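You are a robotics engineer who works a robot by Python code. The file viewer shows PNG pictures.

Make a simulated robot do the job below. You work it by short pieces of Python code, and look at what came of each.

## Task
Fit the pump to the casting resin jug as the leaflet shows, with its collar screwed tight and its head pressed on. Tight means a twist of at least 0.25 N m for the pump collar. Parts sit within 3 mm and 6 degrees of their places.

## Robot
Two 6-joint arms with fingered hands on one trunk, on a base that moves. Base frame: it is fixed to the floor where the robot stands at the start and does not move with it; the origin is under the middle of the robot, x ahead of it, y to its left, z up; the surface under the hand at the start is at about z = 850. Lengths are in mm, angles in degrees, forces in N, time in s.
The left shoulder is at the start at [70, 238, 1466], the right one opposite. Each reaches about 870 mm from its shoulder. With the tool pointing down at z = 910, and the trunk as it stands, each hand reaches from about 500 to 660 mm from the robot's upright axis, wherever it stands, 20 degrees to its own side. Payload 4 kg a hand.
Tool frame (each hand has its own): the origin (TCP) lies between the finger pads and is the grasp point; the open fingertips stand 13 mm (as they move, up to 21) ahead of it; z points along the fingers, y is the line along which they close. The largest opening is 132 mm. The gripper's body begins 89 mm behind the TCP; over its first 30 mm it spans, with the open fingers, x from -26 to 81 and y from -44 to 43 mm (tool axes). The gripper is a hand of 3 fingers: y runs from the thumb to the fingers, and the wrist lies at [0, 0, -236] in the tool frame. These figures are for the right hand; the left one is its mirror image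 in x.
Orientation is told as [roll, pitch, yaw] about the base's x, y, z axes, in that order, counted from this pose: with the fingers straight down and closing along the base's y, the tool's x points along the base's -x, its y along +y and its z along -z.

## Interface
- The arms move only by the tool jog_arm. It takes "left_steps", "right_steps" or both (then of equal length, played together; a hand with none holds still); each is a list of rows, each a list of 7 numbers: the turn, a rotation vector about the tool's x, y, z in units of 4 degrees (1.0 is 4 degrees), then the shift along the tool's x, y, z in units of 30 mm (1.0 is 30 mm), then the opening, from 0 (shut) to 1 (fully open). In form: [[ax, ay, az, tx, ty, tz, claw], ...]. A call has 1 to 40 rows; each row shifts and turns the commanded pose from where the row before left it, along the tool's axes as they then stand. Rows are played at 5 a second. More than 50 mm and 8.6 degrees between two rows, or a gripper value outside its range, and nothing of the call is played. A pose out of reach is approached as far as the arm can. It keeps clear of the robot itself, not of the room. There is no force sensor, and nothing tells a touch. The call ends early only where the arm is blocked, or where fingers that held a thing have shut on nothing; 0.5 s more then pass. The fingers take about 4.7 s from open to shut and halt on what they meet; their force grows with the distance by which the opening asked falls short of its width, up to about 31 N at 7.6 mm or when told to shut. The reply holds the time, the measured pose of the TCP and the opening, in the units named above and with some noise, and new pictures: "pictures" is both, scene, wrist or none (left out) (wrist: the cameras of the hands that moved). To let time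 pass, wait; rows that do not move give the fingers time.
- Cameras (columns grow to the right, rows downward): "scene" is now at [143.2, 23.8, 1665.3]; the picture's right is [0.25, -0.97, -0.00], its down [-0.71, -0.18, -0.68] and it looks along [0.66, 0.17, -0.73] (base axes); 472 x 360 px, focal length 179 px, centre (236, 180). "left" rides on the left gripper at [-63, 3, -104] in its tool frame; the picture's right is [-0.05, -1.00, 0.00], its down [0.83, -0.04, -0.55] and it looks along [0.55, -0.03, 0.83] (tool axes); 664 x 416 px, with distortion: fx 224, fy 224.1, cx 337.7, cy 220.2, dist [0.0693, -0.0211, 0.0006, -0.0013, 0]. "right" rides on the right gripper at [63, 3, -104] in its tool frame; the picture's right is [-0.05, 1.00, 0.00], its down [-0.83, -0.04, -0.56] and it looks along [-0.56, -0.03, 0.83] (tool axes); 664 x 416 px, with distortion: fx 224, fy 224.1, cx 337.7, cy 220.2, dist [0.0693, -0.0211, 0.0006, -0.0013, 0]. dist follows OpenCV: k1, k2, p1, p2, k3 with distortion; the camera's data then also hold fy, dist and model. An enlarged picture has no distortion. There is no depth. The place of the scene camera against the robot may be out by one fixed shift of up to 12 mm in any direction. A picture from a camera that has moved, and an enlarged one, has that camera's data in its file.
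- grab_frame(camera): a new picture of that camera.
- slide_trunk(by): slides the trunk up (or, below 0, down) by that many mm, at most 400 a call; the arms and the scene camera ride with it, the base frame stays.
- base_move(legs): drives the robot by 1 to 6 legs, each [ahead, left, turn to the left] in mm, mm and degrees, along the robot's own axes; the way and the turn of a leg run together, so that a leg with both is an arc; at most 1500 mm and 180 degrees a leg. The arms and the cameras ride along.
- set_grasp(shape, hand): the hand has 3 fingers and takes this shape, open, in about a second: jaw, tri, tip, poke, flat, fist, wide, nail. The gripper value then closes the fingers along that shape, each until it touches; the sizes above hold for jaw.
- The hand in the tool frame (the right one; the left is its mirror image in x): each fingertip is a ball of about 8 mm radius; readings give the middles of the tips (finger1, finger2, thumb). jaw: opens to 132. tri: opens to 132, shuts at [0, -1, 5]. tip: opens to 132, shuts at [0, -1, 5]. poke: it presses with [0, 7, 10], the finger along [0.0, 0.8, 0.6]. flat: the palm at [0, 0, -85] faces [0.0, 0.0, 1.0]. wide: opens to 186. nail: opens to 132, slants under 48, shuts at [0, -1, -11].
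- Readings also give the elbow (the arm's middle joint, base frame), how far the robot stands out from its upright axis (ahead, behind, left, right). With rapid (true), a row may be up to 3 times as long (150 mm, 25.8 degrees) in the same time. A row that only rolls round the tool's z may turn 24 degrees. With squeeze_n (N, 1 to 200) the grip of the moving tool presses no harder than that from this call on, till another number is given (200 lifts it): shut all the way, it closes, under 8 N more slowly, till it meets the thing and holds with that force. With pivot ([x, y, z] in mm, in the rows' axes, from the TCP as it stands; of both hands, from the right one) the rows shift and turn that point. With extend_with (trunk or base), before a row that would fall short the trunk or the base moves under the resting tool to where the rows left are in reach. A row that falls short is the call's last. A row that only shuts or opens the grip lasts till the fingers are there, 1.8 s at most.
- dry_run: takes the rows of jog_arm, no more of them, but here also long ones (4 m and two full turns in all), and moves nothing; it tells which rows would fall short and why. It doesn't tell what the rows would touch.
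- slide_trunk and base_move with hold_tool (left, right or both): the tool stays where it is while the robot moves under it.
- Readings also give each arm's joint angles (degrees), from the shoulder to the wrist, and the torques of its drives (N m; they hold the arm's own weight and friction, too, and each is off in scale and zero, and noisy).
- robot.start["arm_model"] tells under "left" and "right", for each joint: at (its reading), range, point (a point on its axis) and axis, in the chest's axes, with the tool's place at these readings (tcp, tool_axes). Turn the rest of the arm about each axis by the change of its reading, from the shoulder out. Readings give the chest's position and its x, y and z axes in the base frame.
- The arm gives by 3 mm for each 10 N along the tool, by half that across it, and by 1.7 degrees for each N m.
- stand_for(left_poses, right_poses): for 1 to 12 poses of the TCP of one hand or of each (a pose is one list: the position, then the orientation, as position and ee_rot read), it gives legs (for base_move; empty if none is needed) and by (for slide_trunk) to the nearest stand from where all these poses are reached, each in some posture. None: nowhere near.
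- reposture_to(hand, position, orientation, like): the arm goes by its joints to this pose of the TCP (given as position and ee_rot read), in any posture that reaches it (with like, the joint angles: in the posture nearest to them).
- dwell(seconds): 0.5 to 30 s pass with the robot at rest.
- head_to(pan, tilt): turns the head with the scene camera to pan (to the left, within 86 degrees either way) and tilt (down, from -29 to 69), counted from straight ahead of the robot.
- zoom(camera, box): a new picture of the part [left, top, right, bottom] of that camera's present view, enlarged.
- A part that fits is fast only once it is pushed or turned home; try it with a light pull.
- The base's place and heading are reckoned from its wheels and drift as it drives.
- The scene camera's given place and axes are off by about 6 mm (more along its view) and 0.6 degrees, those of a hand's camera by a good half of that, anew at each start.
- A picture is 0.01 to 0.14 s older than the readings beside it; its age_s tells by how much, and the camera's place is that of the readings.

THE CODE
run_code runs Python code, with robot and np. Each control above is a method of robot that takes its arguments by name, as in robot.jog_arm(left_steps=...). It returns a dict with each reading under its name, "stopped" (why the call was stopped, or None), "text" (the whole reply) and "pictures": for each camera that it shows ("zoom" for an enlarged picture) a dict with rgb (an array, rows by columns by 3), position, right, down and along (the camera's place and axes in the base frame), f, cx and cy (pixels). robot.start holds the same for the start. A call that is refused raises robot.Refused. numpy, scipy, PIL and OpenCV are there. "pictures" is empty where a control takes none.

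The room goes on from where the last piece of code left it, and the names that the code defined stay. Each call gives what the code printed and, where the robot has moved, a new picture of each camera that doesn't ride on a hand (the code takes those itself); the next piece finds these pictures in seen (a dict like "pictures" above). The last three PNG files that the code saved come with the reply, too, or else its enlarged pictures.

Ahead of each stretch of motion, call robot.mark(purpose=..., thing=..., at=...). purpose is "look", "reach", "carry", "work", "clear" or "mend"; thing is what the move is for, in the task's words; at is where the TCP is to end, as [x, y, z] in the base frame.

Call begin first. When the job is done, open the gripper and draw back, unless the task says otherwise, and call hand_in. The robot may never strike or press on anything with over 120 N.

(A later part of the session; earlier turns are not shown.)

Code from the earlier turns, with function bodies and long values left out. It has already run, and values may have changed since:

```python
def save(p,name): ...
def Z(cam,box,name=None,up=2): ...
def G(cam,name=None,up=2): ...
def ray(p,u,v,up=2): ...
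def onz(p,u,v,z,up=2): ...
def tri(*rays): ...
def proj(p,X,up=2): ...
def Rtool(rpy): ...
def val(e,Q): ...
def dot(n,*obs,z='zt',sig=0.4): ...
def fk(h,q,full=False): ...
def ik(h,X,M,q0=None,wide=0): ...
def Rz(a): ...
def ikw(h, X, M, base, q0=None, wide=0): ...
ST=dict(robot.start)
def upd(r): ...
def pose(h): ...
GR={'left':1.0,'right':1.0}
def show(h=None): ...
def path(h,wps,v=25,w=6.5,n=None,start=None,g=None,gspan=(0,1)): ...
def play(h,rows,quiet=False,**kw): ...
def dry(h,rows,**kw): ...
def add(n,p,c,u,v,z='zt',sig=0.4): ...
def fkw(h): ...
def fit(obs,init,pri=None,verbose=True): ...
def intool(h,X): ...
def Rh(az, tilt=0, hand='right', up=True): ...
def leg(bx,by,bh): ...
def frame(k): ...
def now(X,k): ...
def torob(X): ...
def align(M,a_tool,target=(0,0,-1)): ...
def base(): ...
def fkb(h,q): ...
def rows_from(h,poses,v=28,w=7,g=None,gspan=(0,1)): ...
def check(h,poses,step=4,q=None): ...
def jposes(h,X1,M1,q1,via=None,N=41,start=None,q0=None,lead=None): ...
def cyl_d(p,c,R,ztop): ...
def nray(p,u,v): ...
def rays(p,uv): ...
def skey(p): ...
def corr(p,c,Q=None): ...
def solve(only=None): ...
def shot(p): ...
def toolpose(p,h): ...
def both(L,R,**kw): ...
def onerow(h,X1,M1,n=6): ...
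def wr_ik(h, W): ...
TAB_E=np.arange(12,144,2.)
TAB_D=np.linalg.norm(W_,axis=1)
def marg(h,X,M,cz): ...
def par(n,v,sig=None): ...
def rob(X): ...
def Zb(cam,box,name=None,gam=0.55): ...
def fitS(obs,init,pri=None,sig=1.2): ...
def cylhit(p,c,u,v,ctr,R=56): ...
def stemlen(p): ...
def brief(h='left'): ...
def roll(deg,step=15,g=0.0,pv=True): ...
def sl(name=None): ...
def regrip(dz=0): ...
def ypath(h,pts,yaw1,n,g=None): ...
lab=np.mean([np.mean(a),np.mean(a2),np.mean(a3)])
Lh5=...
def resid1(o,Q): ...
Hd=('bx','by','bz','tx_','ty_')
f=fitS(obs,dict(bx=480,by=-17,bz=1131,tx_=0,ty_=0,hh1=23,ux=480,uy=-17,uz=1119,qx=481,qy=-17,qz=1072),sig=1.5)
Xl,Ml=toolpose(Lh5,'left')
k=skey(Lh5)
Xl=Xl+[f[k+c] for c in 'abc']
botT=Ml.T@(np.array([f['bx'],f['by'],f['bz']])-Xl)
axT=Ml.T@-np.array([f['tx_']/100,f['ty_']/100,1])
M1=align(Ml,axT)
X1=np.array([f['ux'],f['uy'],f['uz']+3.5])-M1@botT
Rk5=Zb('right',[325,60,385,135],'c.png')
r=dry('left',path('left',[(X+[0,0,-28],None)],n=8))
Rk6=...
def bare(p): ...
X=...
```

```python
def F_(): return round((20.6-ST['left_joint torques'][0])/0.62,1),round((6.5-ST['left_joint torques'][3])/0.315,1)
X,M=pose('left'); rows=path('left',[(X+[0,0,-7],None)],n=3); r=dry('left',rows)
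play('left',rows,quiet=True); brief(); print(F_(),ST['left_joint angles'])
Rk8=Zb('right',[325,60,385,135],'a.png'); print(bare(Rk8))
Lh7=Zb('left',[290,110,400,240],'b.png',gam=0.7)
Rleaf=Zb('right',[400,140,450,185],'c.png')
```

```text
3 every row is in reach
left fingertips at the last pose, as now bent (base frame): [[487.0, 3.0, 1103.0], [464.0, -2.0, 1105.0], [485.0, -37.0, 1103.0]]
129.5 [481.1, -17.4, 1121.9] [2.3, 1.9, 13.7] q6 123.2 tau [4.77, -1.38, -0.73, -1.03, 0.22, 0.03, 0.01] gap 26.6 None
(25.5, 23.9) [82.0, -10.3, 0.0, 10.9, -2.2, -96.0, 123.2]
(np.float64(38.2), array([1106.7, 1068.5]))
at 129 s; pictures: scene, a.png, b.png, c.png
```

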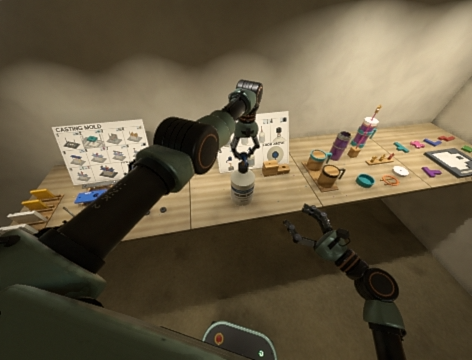

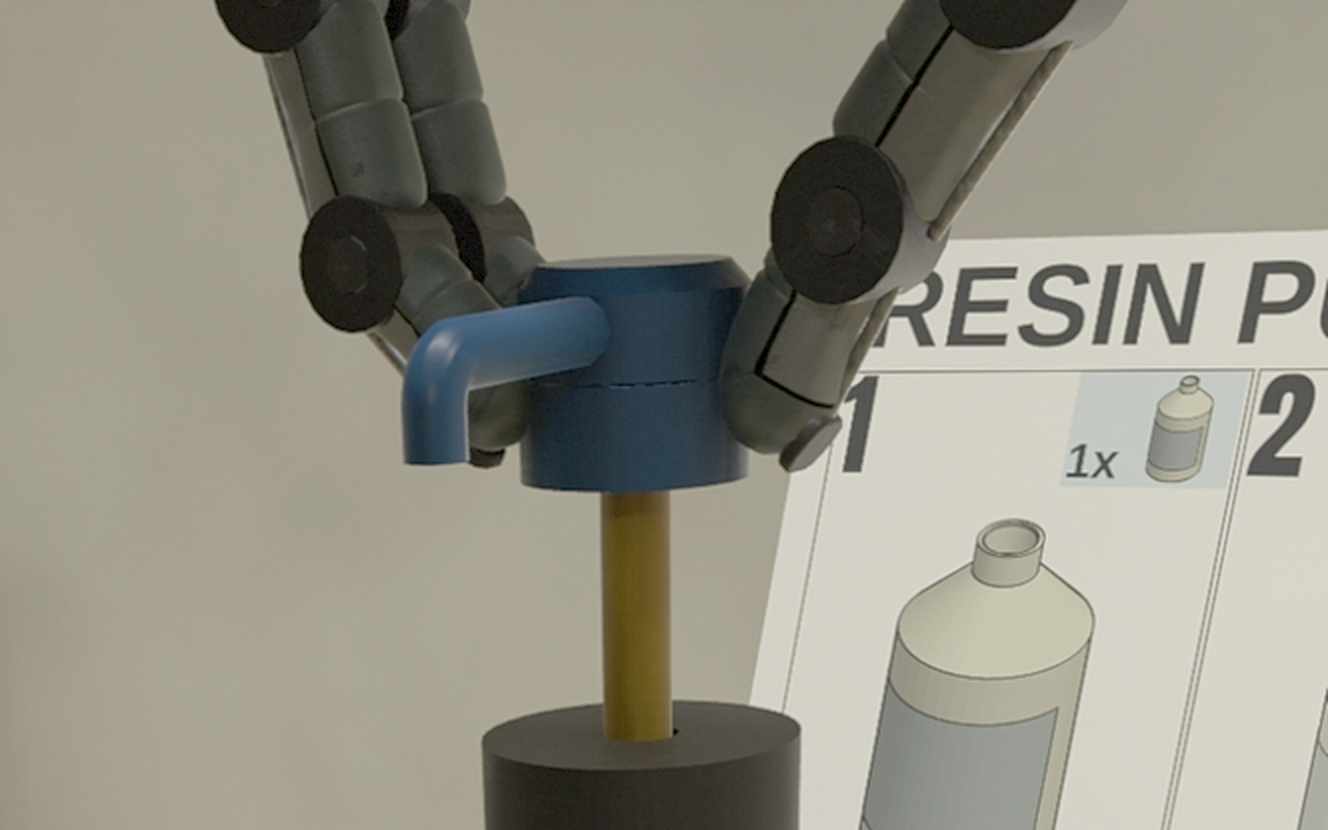

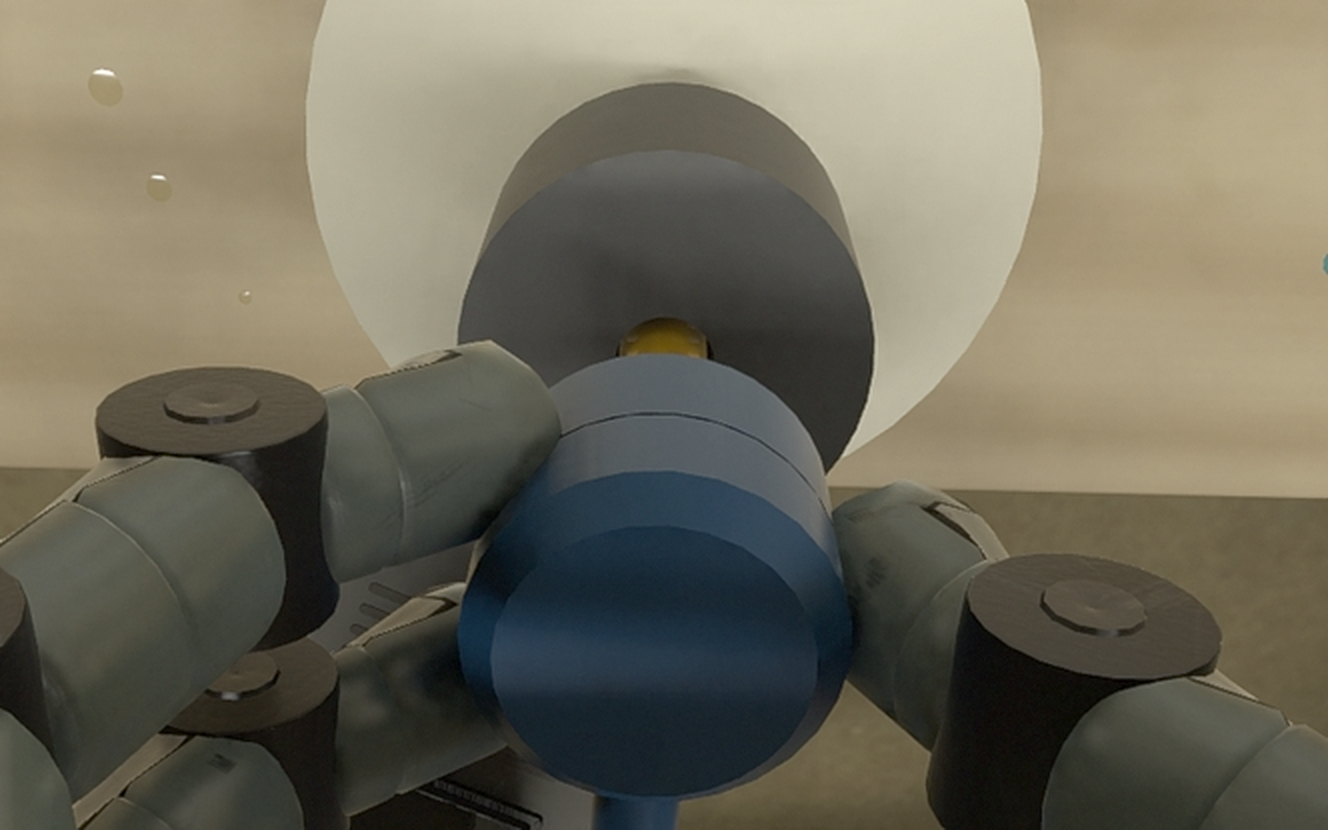

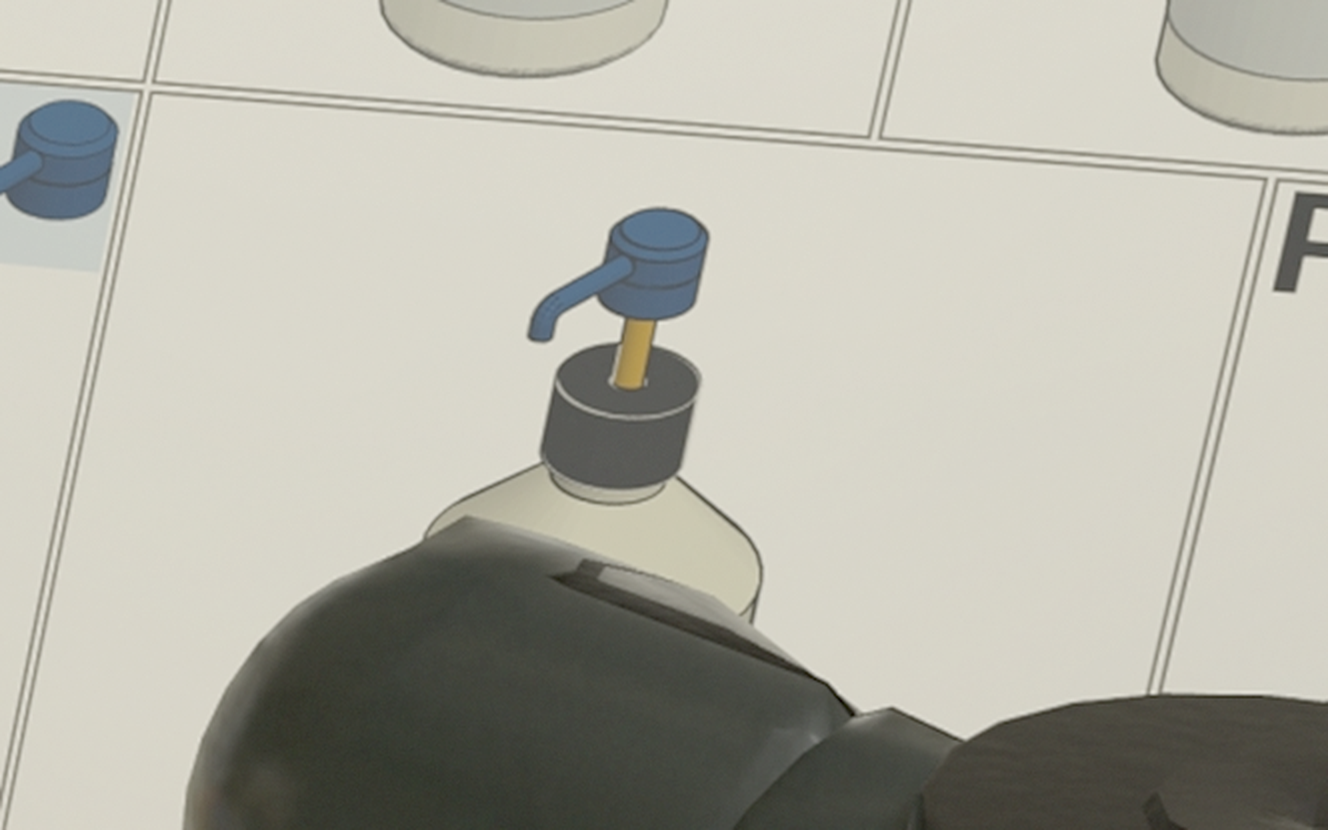

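```python
X,M=pose('left')
play('left',path('left',[(X+[0,0,16.5],None)],n=4),quiet=True); brief(); print(F_())
Rk9=Zb('right',[325,60,385,135],'a.png')
```

```text
130.7 [480.3, -16.4, 1122.7] [2.8, 2.8, 13.7] q6 122.9 tau [20.48, -0.84, -0.67, 7.08, -0.01, -0.12, 0.04] gap 26.2 None
(0.2, -1.8)
at 131 s; pictures: scene, a.png
```

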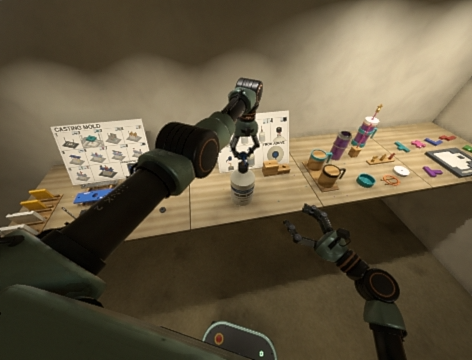

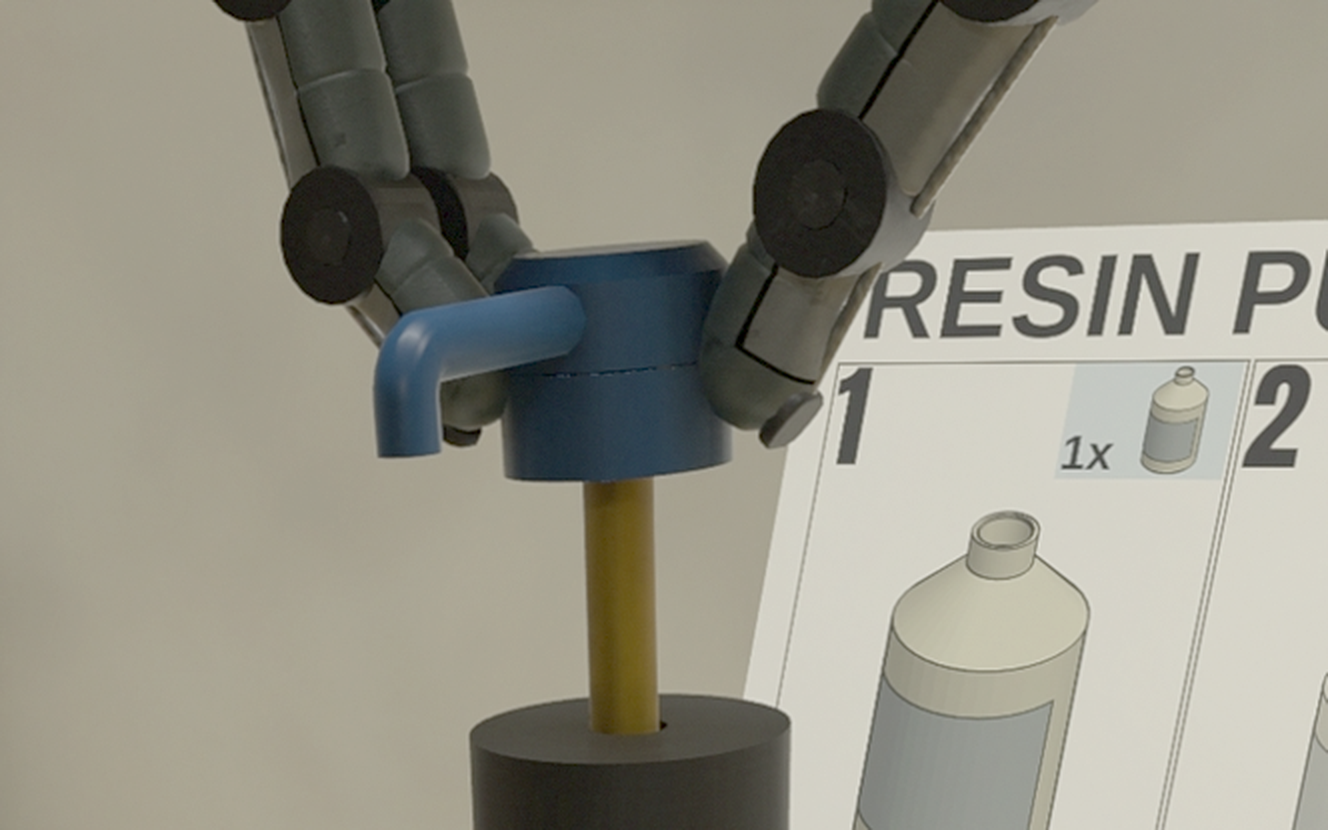

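```python
X,M=pose('left')
play('left',path('left',[(X+[0.4,-0.5,3],None)],n=2),quiet=True); brief(); print(F_())
Rk10=Zb('right',[325,60,385,135],'a.png')
```

```text
131.6 [481.7, -16.9, 1127.0] [2.7, 2.8, 13.8] q6 123.1 tau [20.53, -1.27, -0.72, 6.69, 0.13, -0.05, -0.04] gap 26.2 None
(0.1, -0.6)
at 132 s; pictures: scene, a.png
```

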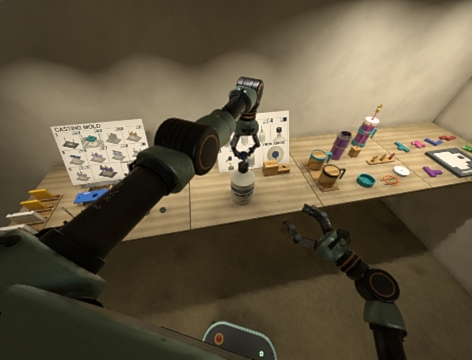

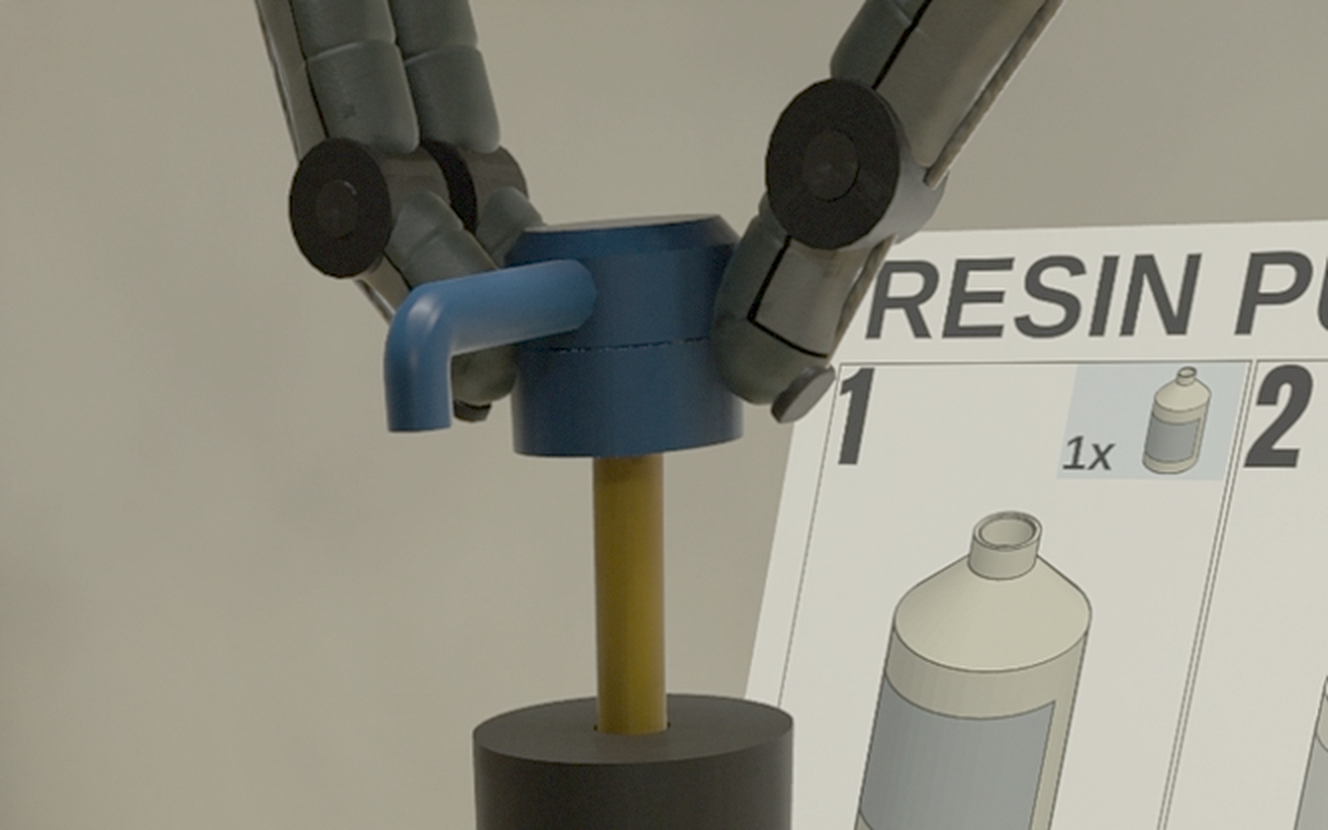

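```python
X,M=pose('left')
play('left',path('left',[(X+[0,0,17.5],None)],n=5),quiet=True); brief(); print(F_())
Rk11=Zb('right',[325,60,385,135],'a.png')
```

```text
132.9 [480.0, -17.0, 1143.7] [2.7, 3.0, 13.8] q6 123.0 tau [23.04, -1.64, -0.7, 7.29, 0.01, -0.27, 0.02] gap 26.0 None
(-3.9, -2.5)
at 133 s; pictures: scene, a.png
```

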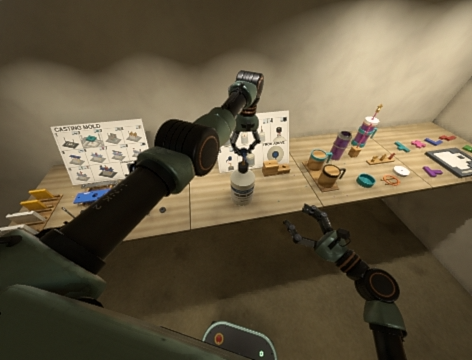

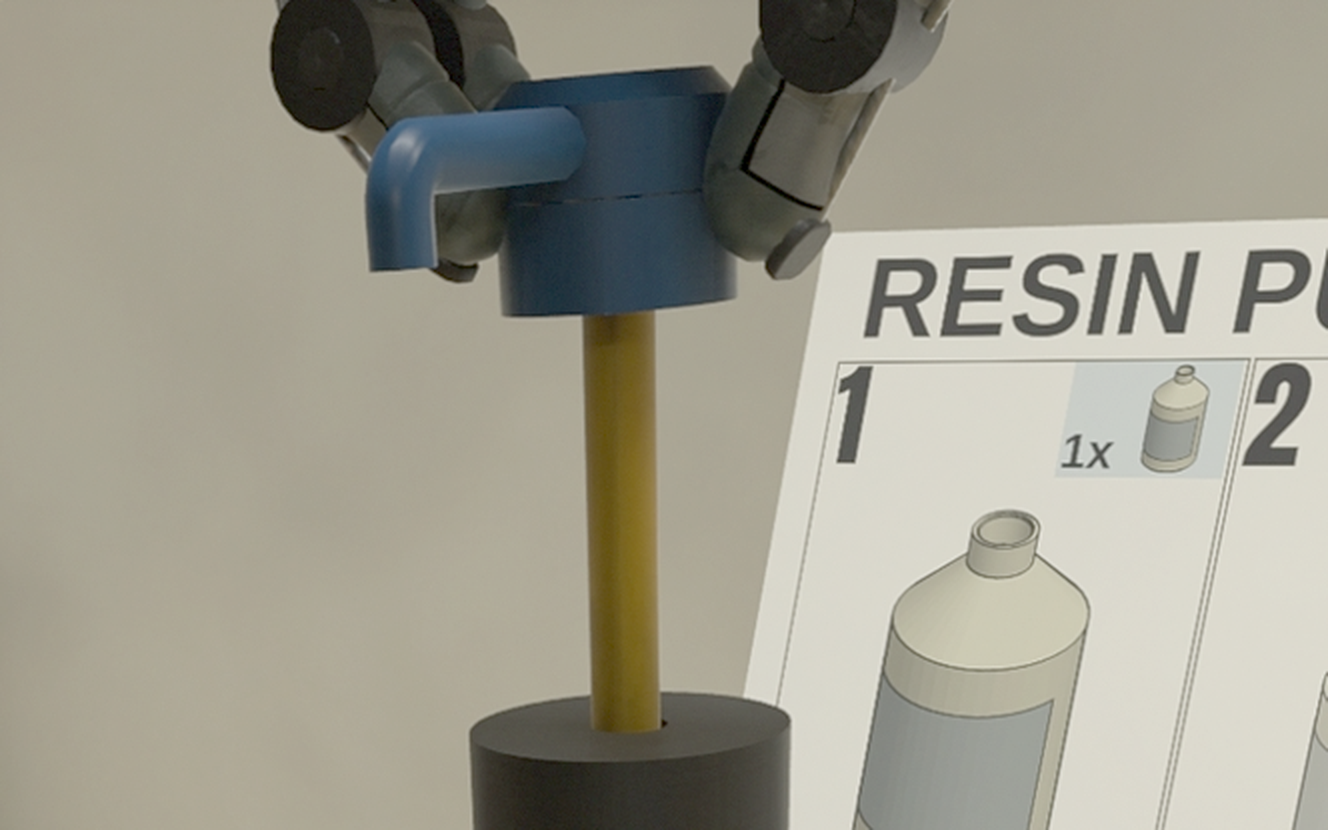

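```python
X,M=pose('left')
robot.mark(purpose='work',thing='pump head',at=(X+[0.8,-0.6,-21]).tolist())
play('left',path('left',[(X+[0.8,-0.6,-20],Rz(1.3)@M),(X+[0.8,-0.6,-29],None)],n=7),quiet=True); brief(); print(F_())
Rk12=Zb('right',[325,60,385,135],'a.png')
X,M=pose('left'); g=50/132
X2=X+[-15,110,25]
robot.mark(purpose='clear',thing='pump head',at=X2.tolist())
rows=path('left',[(X+[0,0,7],None)],n=2)+[[0,0,0,0,0,0,g]]; GR['left']=g
rows+=path('left',[(X+[-2,0,36],None),(X+[-6,35,42],None),(X2,Rtool([0,0,14]))],g=90)
r=dry('left',rows)
if 'every row' in r['text']:
    play('left',rows)
    Rk13=Zb('right',[325,60,385,135],'b.png'); Sk6=Zb('scene',[215,140,295,200],'c.png',gam=0.7)
```

```text
134.8 [481.0, -15.6, 1122.9] [2.2, 2.4, 15.1] q6 124.5 tau [12.59, -0.45, -0.59, 1.89, 0.33, -0.06, -0.04] gap 26.2 None
(12.9, 14.6)
11 left hand would fall short: row 8, 9, 10, 11 (row 8: joint 5 at its end (1 is at the shoulder); short by 13.0 mm and 0.0 degrees; the last pose is in reach with the trunk moved by 50.0 mm; with extend_with the robot looks for a place from which the rows are in reach)
left fingertips at the last pose, as now bent (base frame): [[474.0, 112.0, 1144.0], [450.0, 108.0, 1143.0], [471.0, 73.0, 1145.0]]
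at 135 s; pictures: scene, a.png
```

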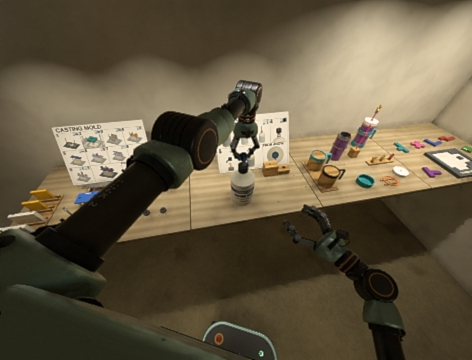

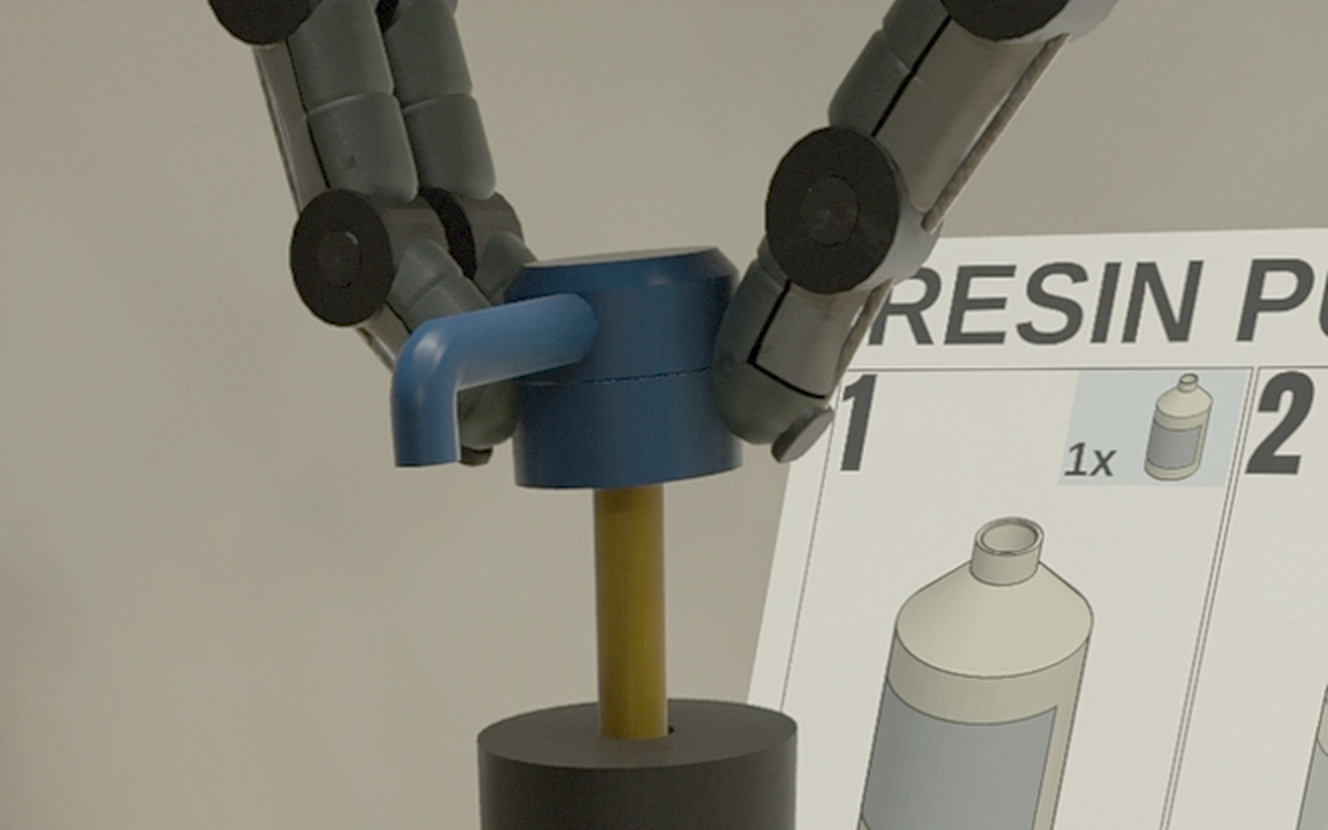

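```python
GR['left']=0.0
X,M=pose('left'); X2=X+[-10,130,45]
rows=path('left',[(X+[0,0,7],None)],n=2)+[[0,0,0,0,0,0,g]]; GR['left']=g
rows+=path('left',[(X+[-2,0,38],None),(X+[-4,40,48],Rtool([1,-3,14])),(X2,Rtool([0,-8,14]))],g=90)
r=dry('left',rows)
if 'every row' not in r['text']:
    GR['left']=0.0; X2=X+[20,130,30]
    rows=path('left',[(X+[0,0,7],None)],n=2)+[[0,0,0,0,0,0,g]]; GR['left']=g
    rows+=path('left',[(X+[-2,0,38],None),(X+[3,45,44],None),(X2,None)],g=90); r=dry('left',rows)
if 'every row' in r['text']:
    robot.mark(purpose='clear',thing='pump head',at=X2.tolist())
    play('left',rows)
    Rk13=Zb('right',[320,70,390,155],'a.png'); Sk6=Zb('scene',[205,140,295,208],'b.png',gam=0.7); Sall=Zb('scene',[20,100,420,260],'c.png',gam=0.8)
```

```text
12 left hand would fall short: row 8, 9, 10, 11 (row 8: joint 5 at its end (1 is at the shoulder); short by 17.0 mm and 2.0 degrees; the last pose is in reach with the trunk moved by 50.0 mm; with extend_with the robot looks for a place from which the rows are in reach)
left fingertips at the last pose, as now bent (base frame): [[479.0, 132.0, 1165.0], [456.0, 128.0, 1161.0], [477.0, 93.0, 1166.0]]
12 every row is in reach
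left fingertips at the last pose, as now bent (base frame): [[508.0, 132.0, 1149.0], [485.0, 128.0, 1149.0], [507.0, 93.0, 1150.0]]
left [500.3, 112.3, 1152.7] [2.3, 2.7, 15.1] gap 87.2 tips [[-12.0, 53.4, 6.7], [12.0, 53.3, 5.1], [-0.5, -54.3, 4.0]] 
   q [73.5, 1.7, 0.0, 34.6, -0.6, -111.4, 112.6] tau [21.11, -0.77, -0.16, 6.21, 0.0, 0.02, 0.03]
t 139.1 stopped None base [-219.1, -32.8, -9.5] chest [-214.0, -33.3, 1384.2]
at 139 s; pictures: scene, a.png, b.png, c.png
```

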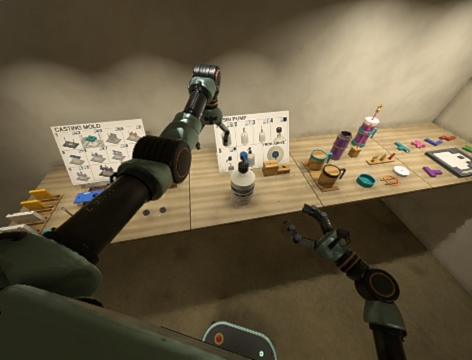

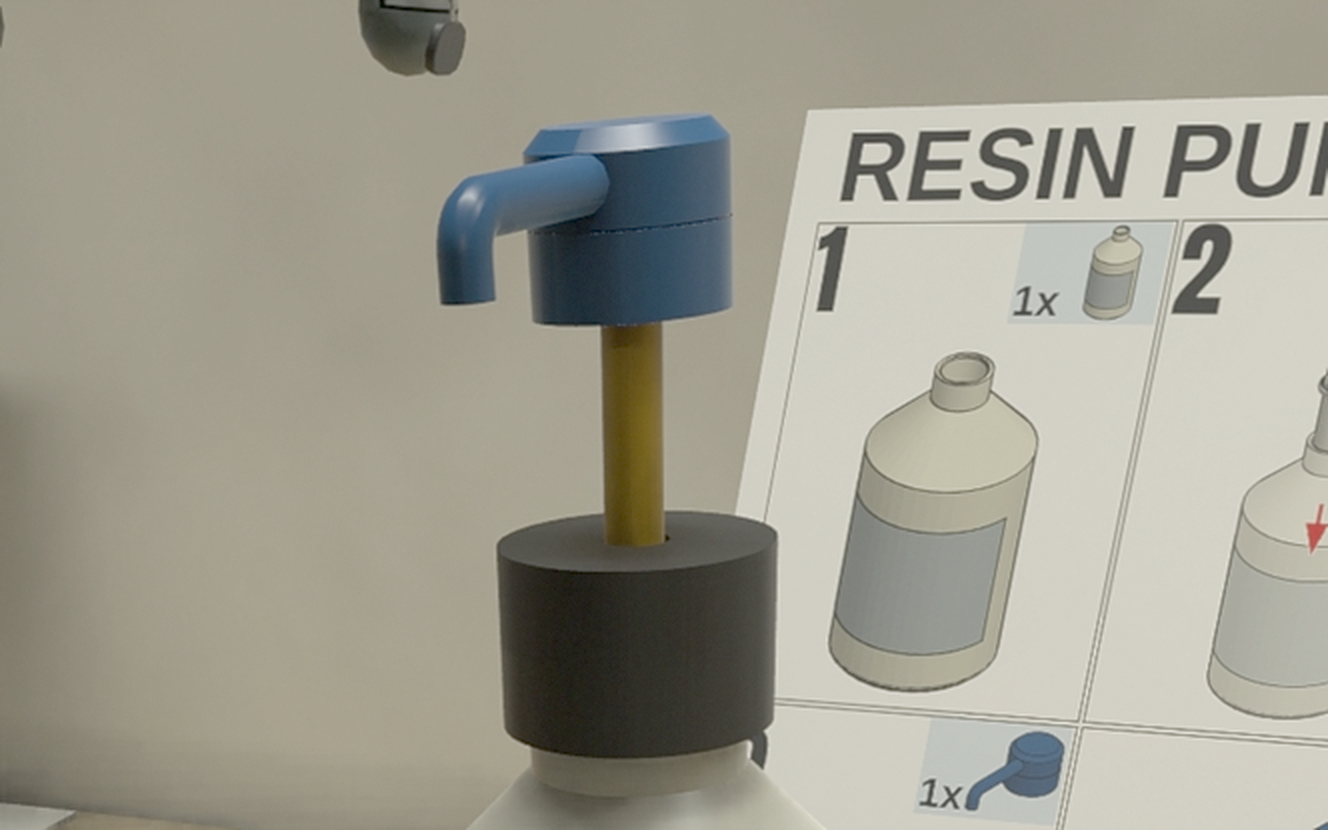

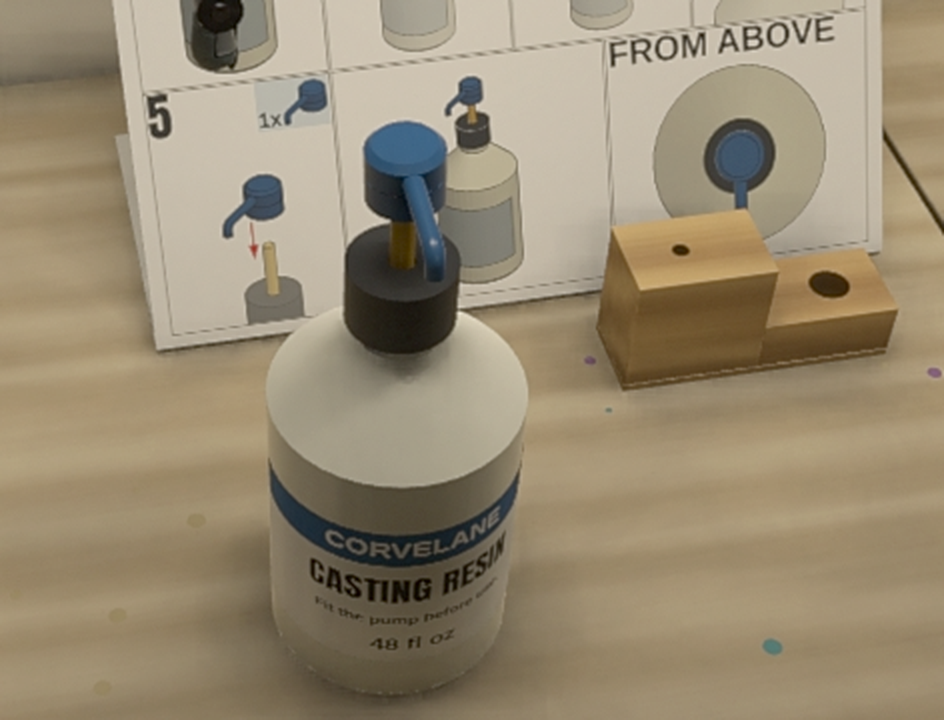

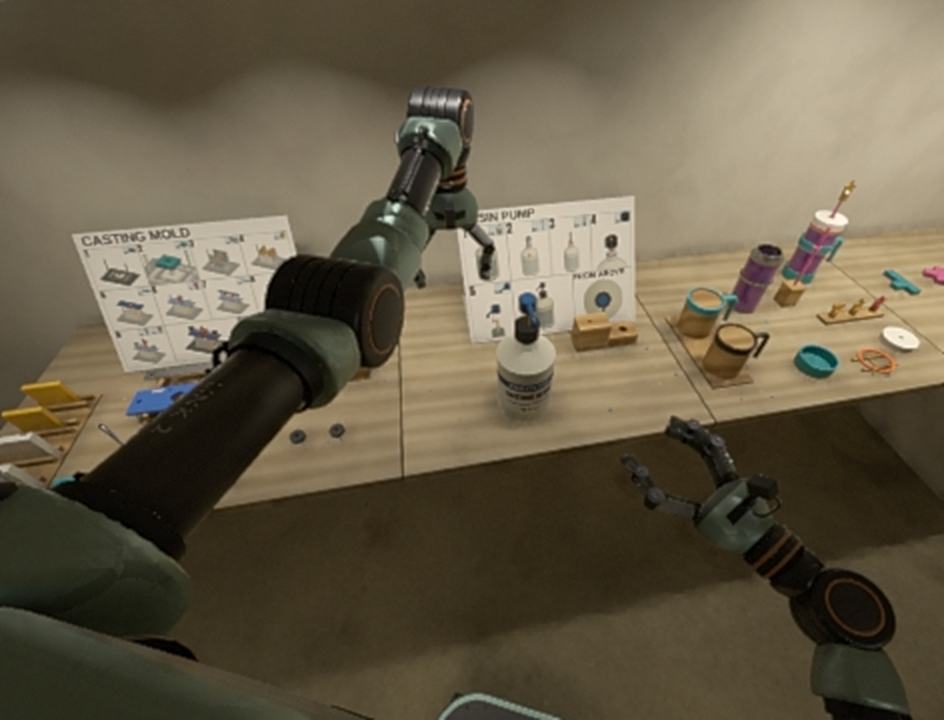

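```python
X2=np.array([465,225,1075.])
rows=path('left',[(X2,Rtool([0,0,14]))],g=132); r=dry('left',rows)
if 'every row' in r['text']:
    robot.mark(purpose='clear',thing='pump head',at=X2.tolist()); play('left',rows)
obs=[('sil',Rk13,'R',[(532,318),(733,306)],('bx','by',16.0),0.15),
('tc',Rk13,'R',[(570,325),(630,324),(700,316)],(*Hd,0,16.0),0.2),('tc',Rk13,'R',[(523,158),(731,138)],(*Hd,22.2,16.0),0.2),('tc',Rk13,'R',[(570,123),(630,117),(690,113)],(*Hd,25.3,13.03),0.2),
('tc',Sk6,'S',[(364,151),(447,151)],(*Hd,22.2,16.0),0.4),('tc',Sk6,'S',[(405,121)],(*Hd,25.3,13.03),0.4),('tc',Sk6,'S',[(403,222),(365,195)],(*Hd,0,16.0),0.4),
('circ',Rk13,'R',[(497,548),(778,535),(630,572),(690,511)],('qx','qy','qz','cr'),0.15),('circ',Sk6,'S',[(344,263),(460,261),(402,300)],('qx','qy','qz','cr'),0.4),
('pt',Rk13,'R',[(468,302)],('nx','ny','nz'),0.3),('pt',Sk6,'S',[(435,274)],('nx','ny','nz'),0.5)]
f=fitS(obs,dict(bx=480,by=-17,bz=1105,tx_=0,ty_=0,qx=481,qy=-17,qz=1072,nx=430,ny=-30,nz=1112),sig=1.5)
print('spout az',np.degrees(np.arctan2(f['ny']-f['by'],f['nx']-f['bx']))%360,'label',lab)
Rend=G('right','a.png'); Send=Zb('scene',[40,105,360,230],'b.png',gam=0.9)
```

```text
8 every row is in reach
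left fingertips at the last pose, as now bent (base frame): [[464.0, 280.0, 1070.0], [441.0, 274.0, 1071.0], [479.0, 173.0, 1071.0]]
left [465.9, 225.6, 1078.4] [0.5, 0.1, 14.3] gap 132.2 tips [[-12.9, 74.0, 7.0], [11.3, 74.1, 4.6], [0.5, -75.4, 3.7]] 
   q [51.9, 14.7, 0.0, 61.2, 9.4, -113.7, 105.8] tau [18.03, 2.02, -0.43, 5.87, -0.07, 0.04, 0.0]
t 141.7 stopped None base [-219.1, -32.8, -9.5] chest [-213.5, -33.0, 1384.9]
bx=476.91±1.52; by=-19.07±1.14; bz=1108.48±1.28; tx_=13.70±0.84; ty_=12.69±0.79; qx=479.67±1.52; qy=-17.15±1.15; qz=1074.33±1.32; nx=425.77±1.54; ny=-30.94±1.22; nz=1116.67±1.32; _s1588_m2706_11570a=-0.05±1.31; _s1588_m2706_11570b=1.11±1.13; _s1588_m2706_11570c=0.90±1.26; _sm726_m332_15825a=0.05±1.31; _sm726_m332_15825b=-1.11±1.13; _sm726_m332_15825c=-0.90±1.26 res [-1.46 -1.73  0.79  1.72  0.5   0.85  2.03  0.06 -0.91  1.49  2.06 -1.74
 -1.43 -1.3  -3.67 -0.15  0.01  0.01  0.17 -0.55 -0.86  0.67  0.02 -0.02
 -0.03  0.04 -0.04  0.74  0.6   0.04 -0.74 -0.6 ]
spout az 193.0633359892078 label 193.76510456965545
at 142 s; pictures: scene, a.png, b.png
```

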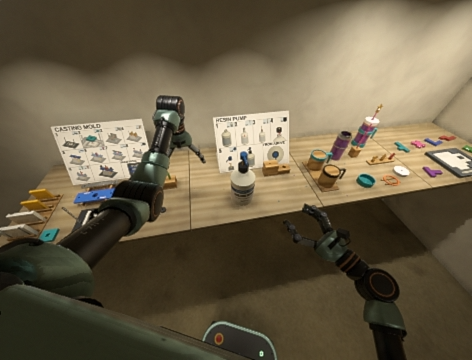

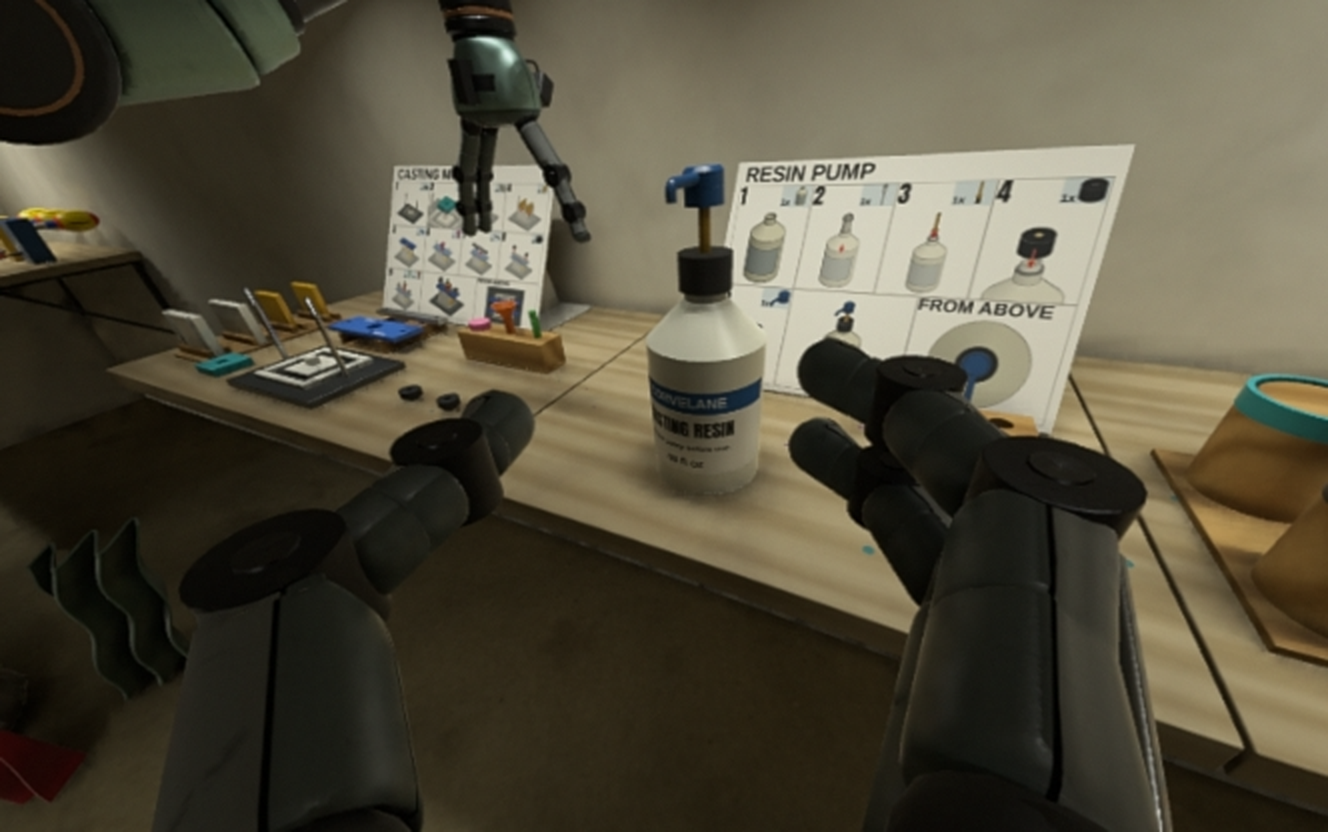

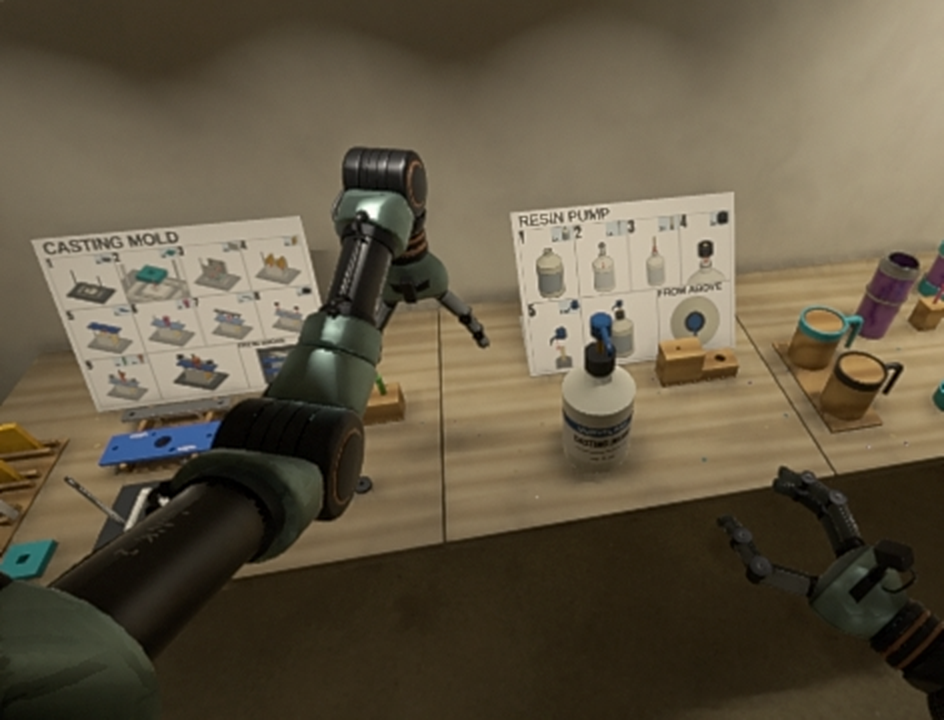

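```python
def zat(p,u,v,xy):
    o,d=ray(corr(p,'R'),u,v); return (o+d*np.linalg.norm(np.array(xy)-o[:2])/np.linalg.norm(d[:2]))[2]
c0=np.array([480.3,-16.5]); nz=c0+54*np.array([np.cos(np.radians(193.5)),np.sin(np.radians(193.5))])
print('level ref: nozzle over bottom',zat(Rk5,423,287,nz)-zat(Rk5,622,332,c0))
print('final',zat(Rk13,468,302,nz)-zat(Rk13,632.5,313,c0),'head bottom over collar',zat(Rk13,632.5,313,c0)-zat(Rk13,637.5,541,c0))
o2=[o for o in obs if not(o[0]=='tc' and o[1] is Rk13 and len(o[3])==3)]+[('pt',Rk13,'R',[(632.5,313)],('bx','by','bz'),0.2)]
f=fitS(o2,dict(bx=480,by=-17,bz=1108,tx_=0,ty_=0,qx=481,qy=-17,qz=1073,nx=430,ny=-30,nz=1115),sig=1.5)
Rk14=Zb('right',[325,72,385,152],'a.png'); Sk7=Zb('scene',[226,146,262,174],'b.png',gam=0.7)
```

```text
level ref: nozzle over bottom 9.575193923865072
final 8.204904309271797 head bottom over collar 34.233618067937414
bx=479.82±1.62; by=-17.53±1.19; bz=1107.67±1.31; tx_=1.48±3.90; ty_=5.41±1.92; qx=481.17±1.52; qy=-16.73±1.15; qz=1073.20±1.33; nx=427.23±1.55; ny=-30.47±1.22; nz=1115.67±1.32; _s1588_m2706_11570a=0.40±1.31; _s1588_m2706_11570b=0.70±1.13; _s1588_m2706_11570c=0.02±1.26; _sm726_m332_15825a=-0.39±1.31; _sm726_m332_15825b=-0.70±1.13; _sm726_m332_15825c=-0.05±1.26 res [-0.55 -0.99 -0.21 -1.07  1.06  0.72 -0.2  -0.09 -0.1   0.36  0.52  0.14
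  0.24 -0.3  -0.76  0.39  0.11 -0.09 -0.13  0.18 -0.11 -1.28  0.27  0.47
  0.02 -0.26 -0.47 -0.03]
at 142 s; pictures: a.png, b.png
```

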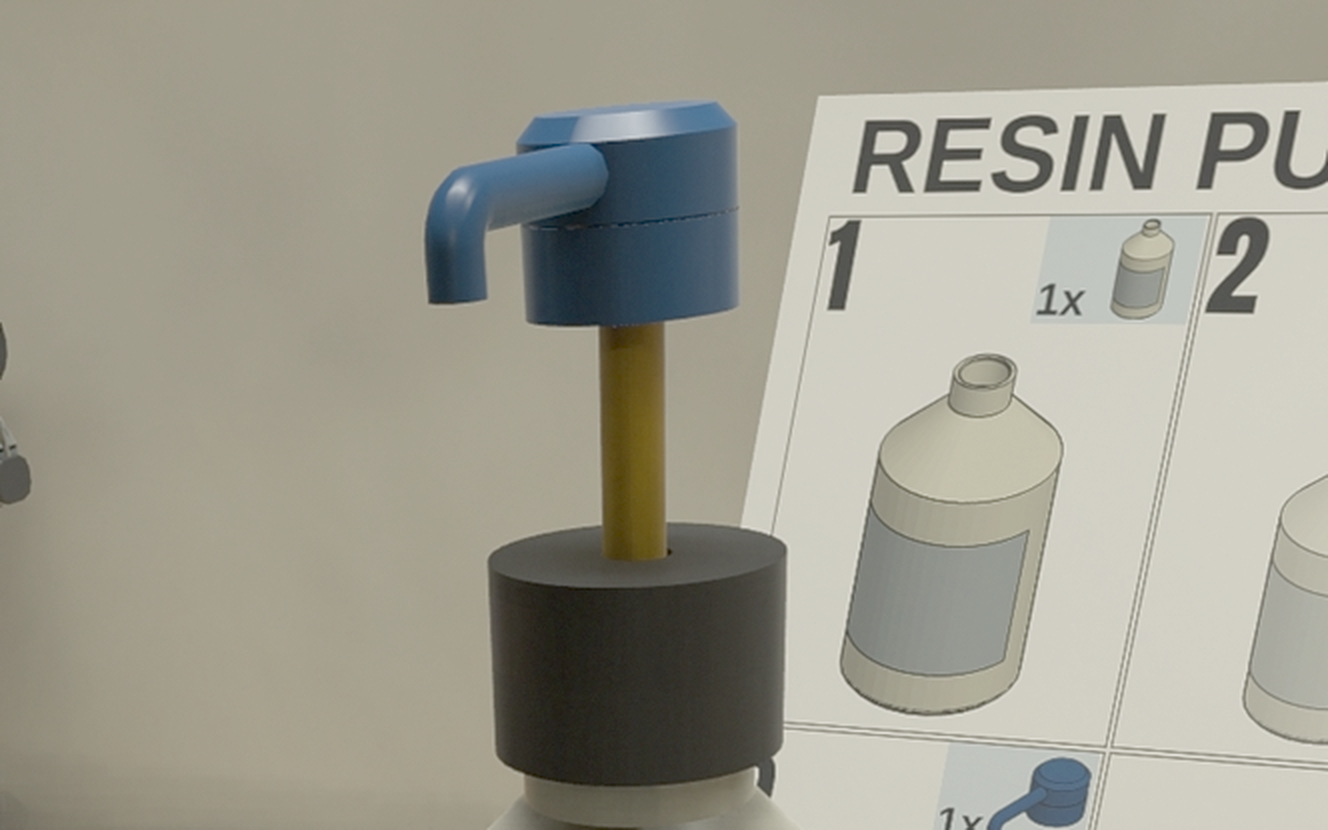

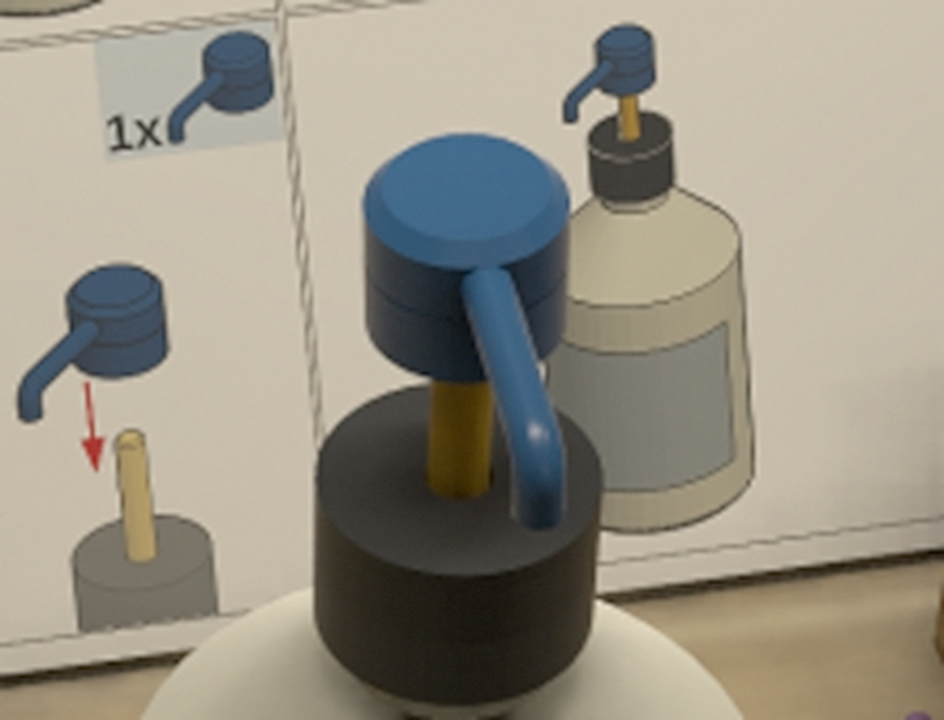

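Request:
hand_in()

```text
Handed in.
```

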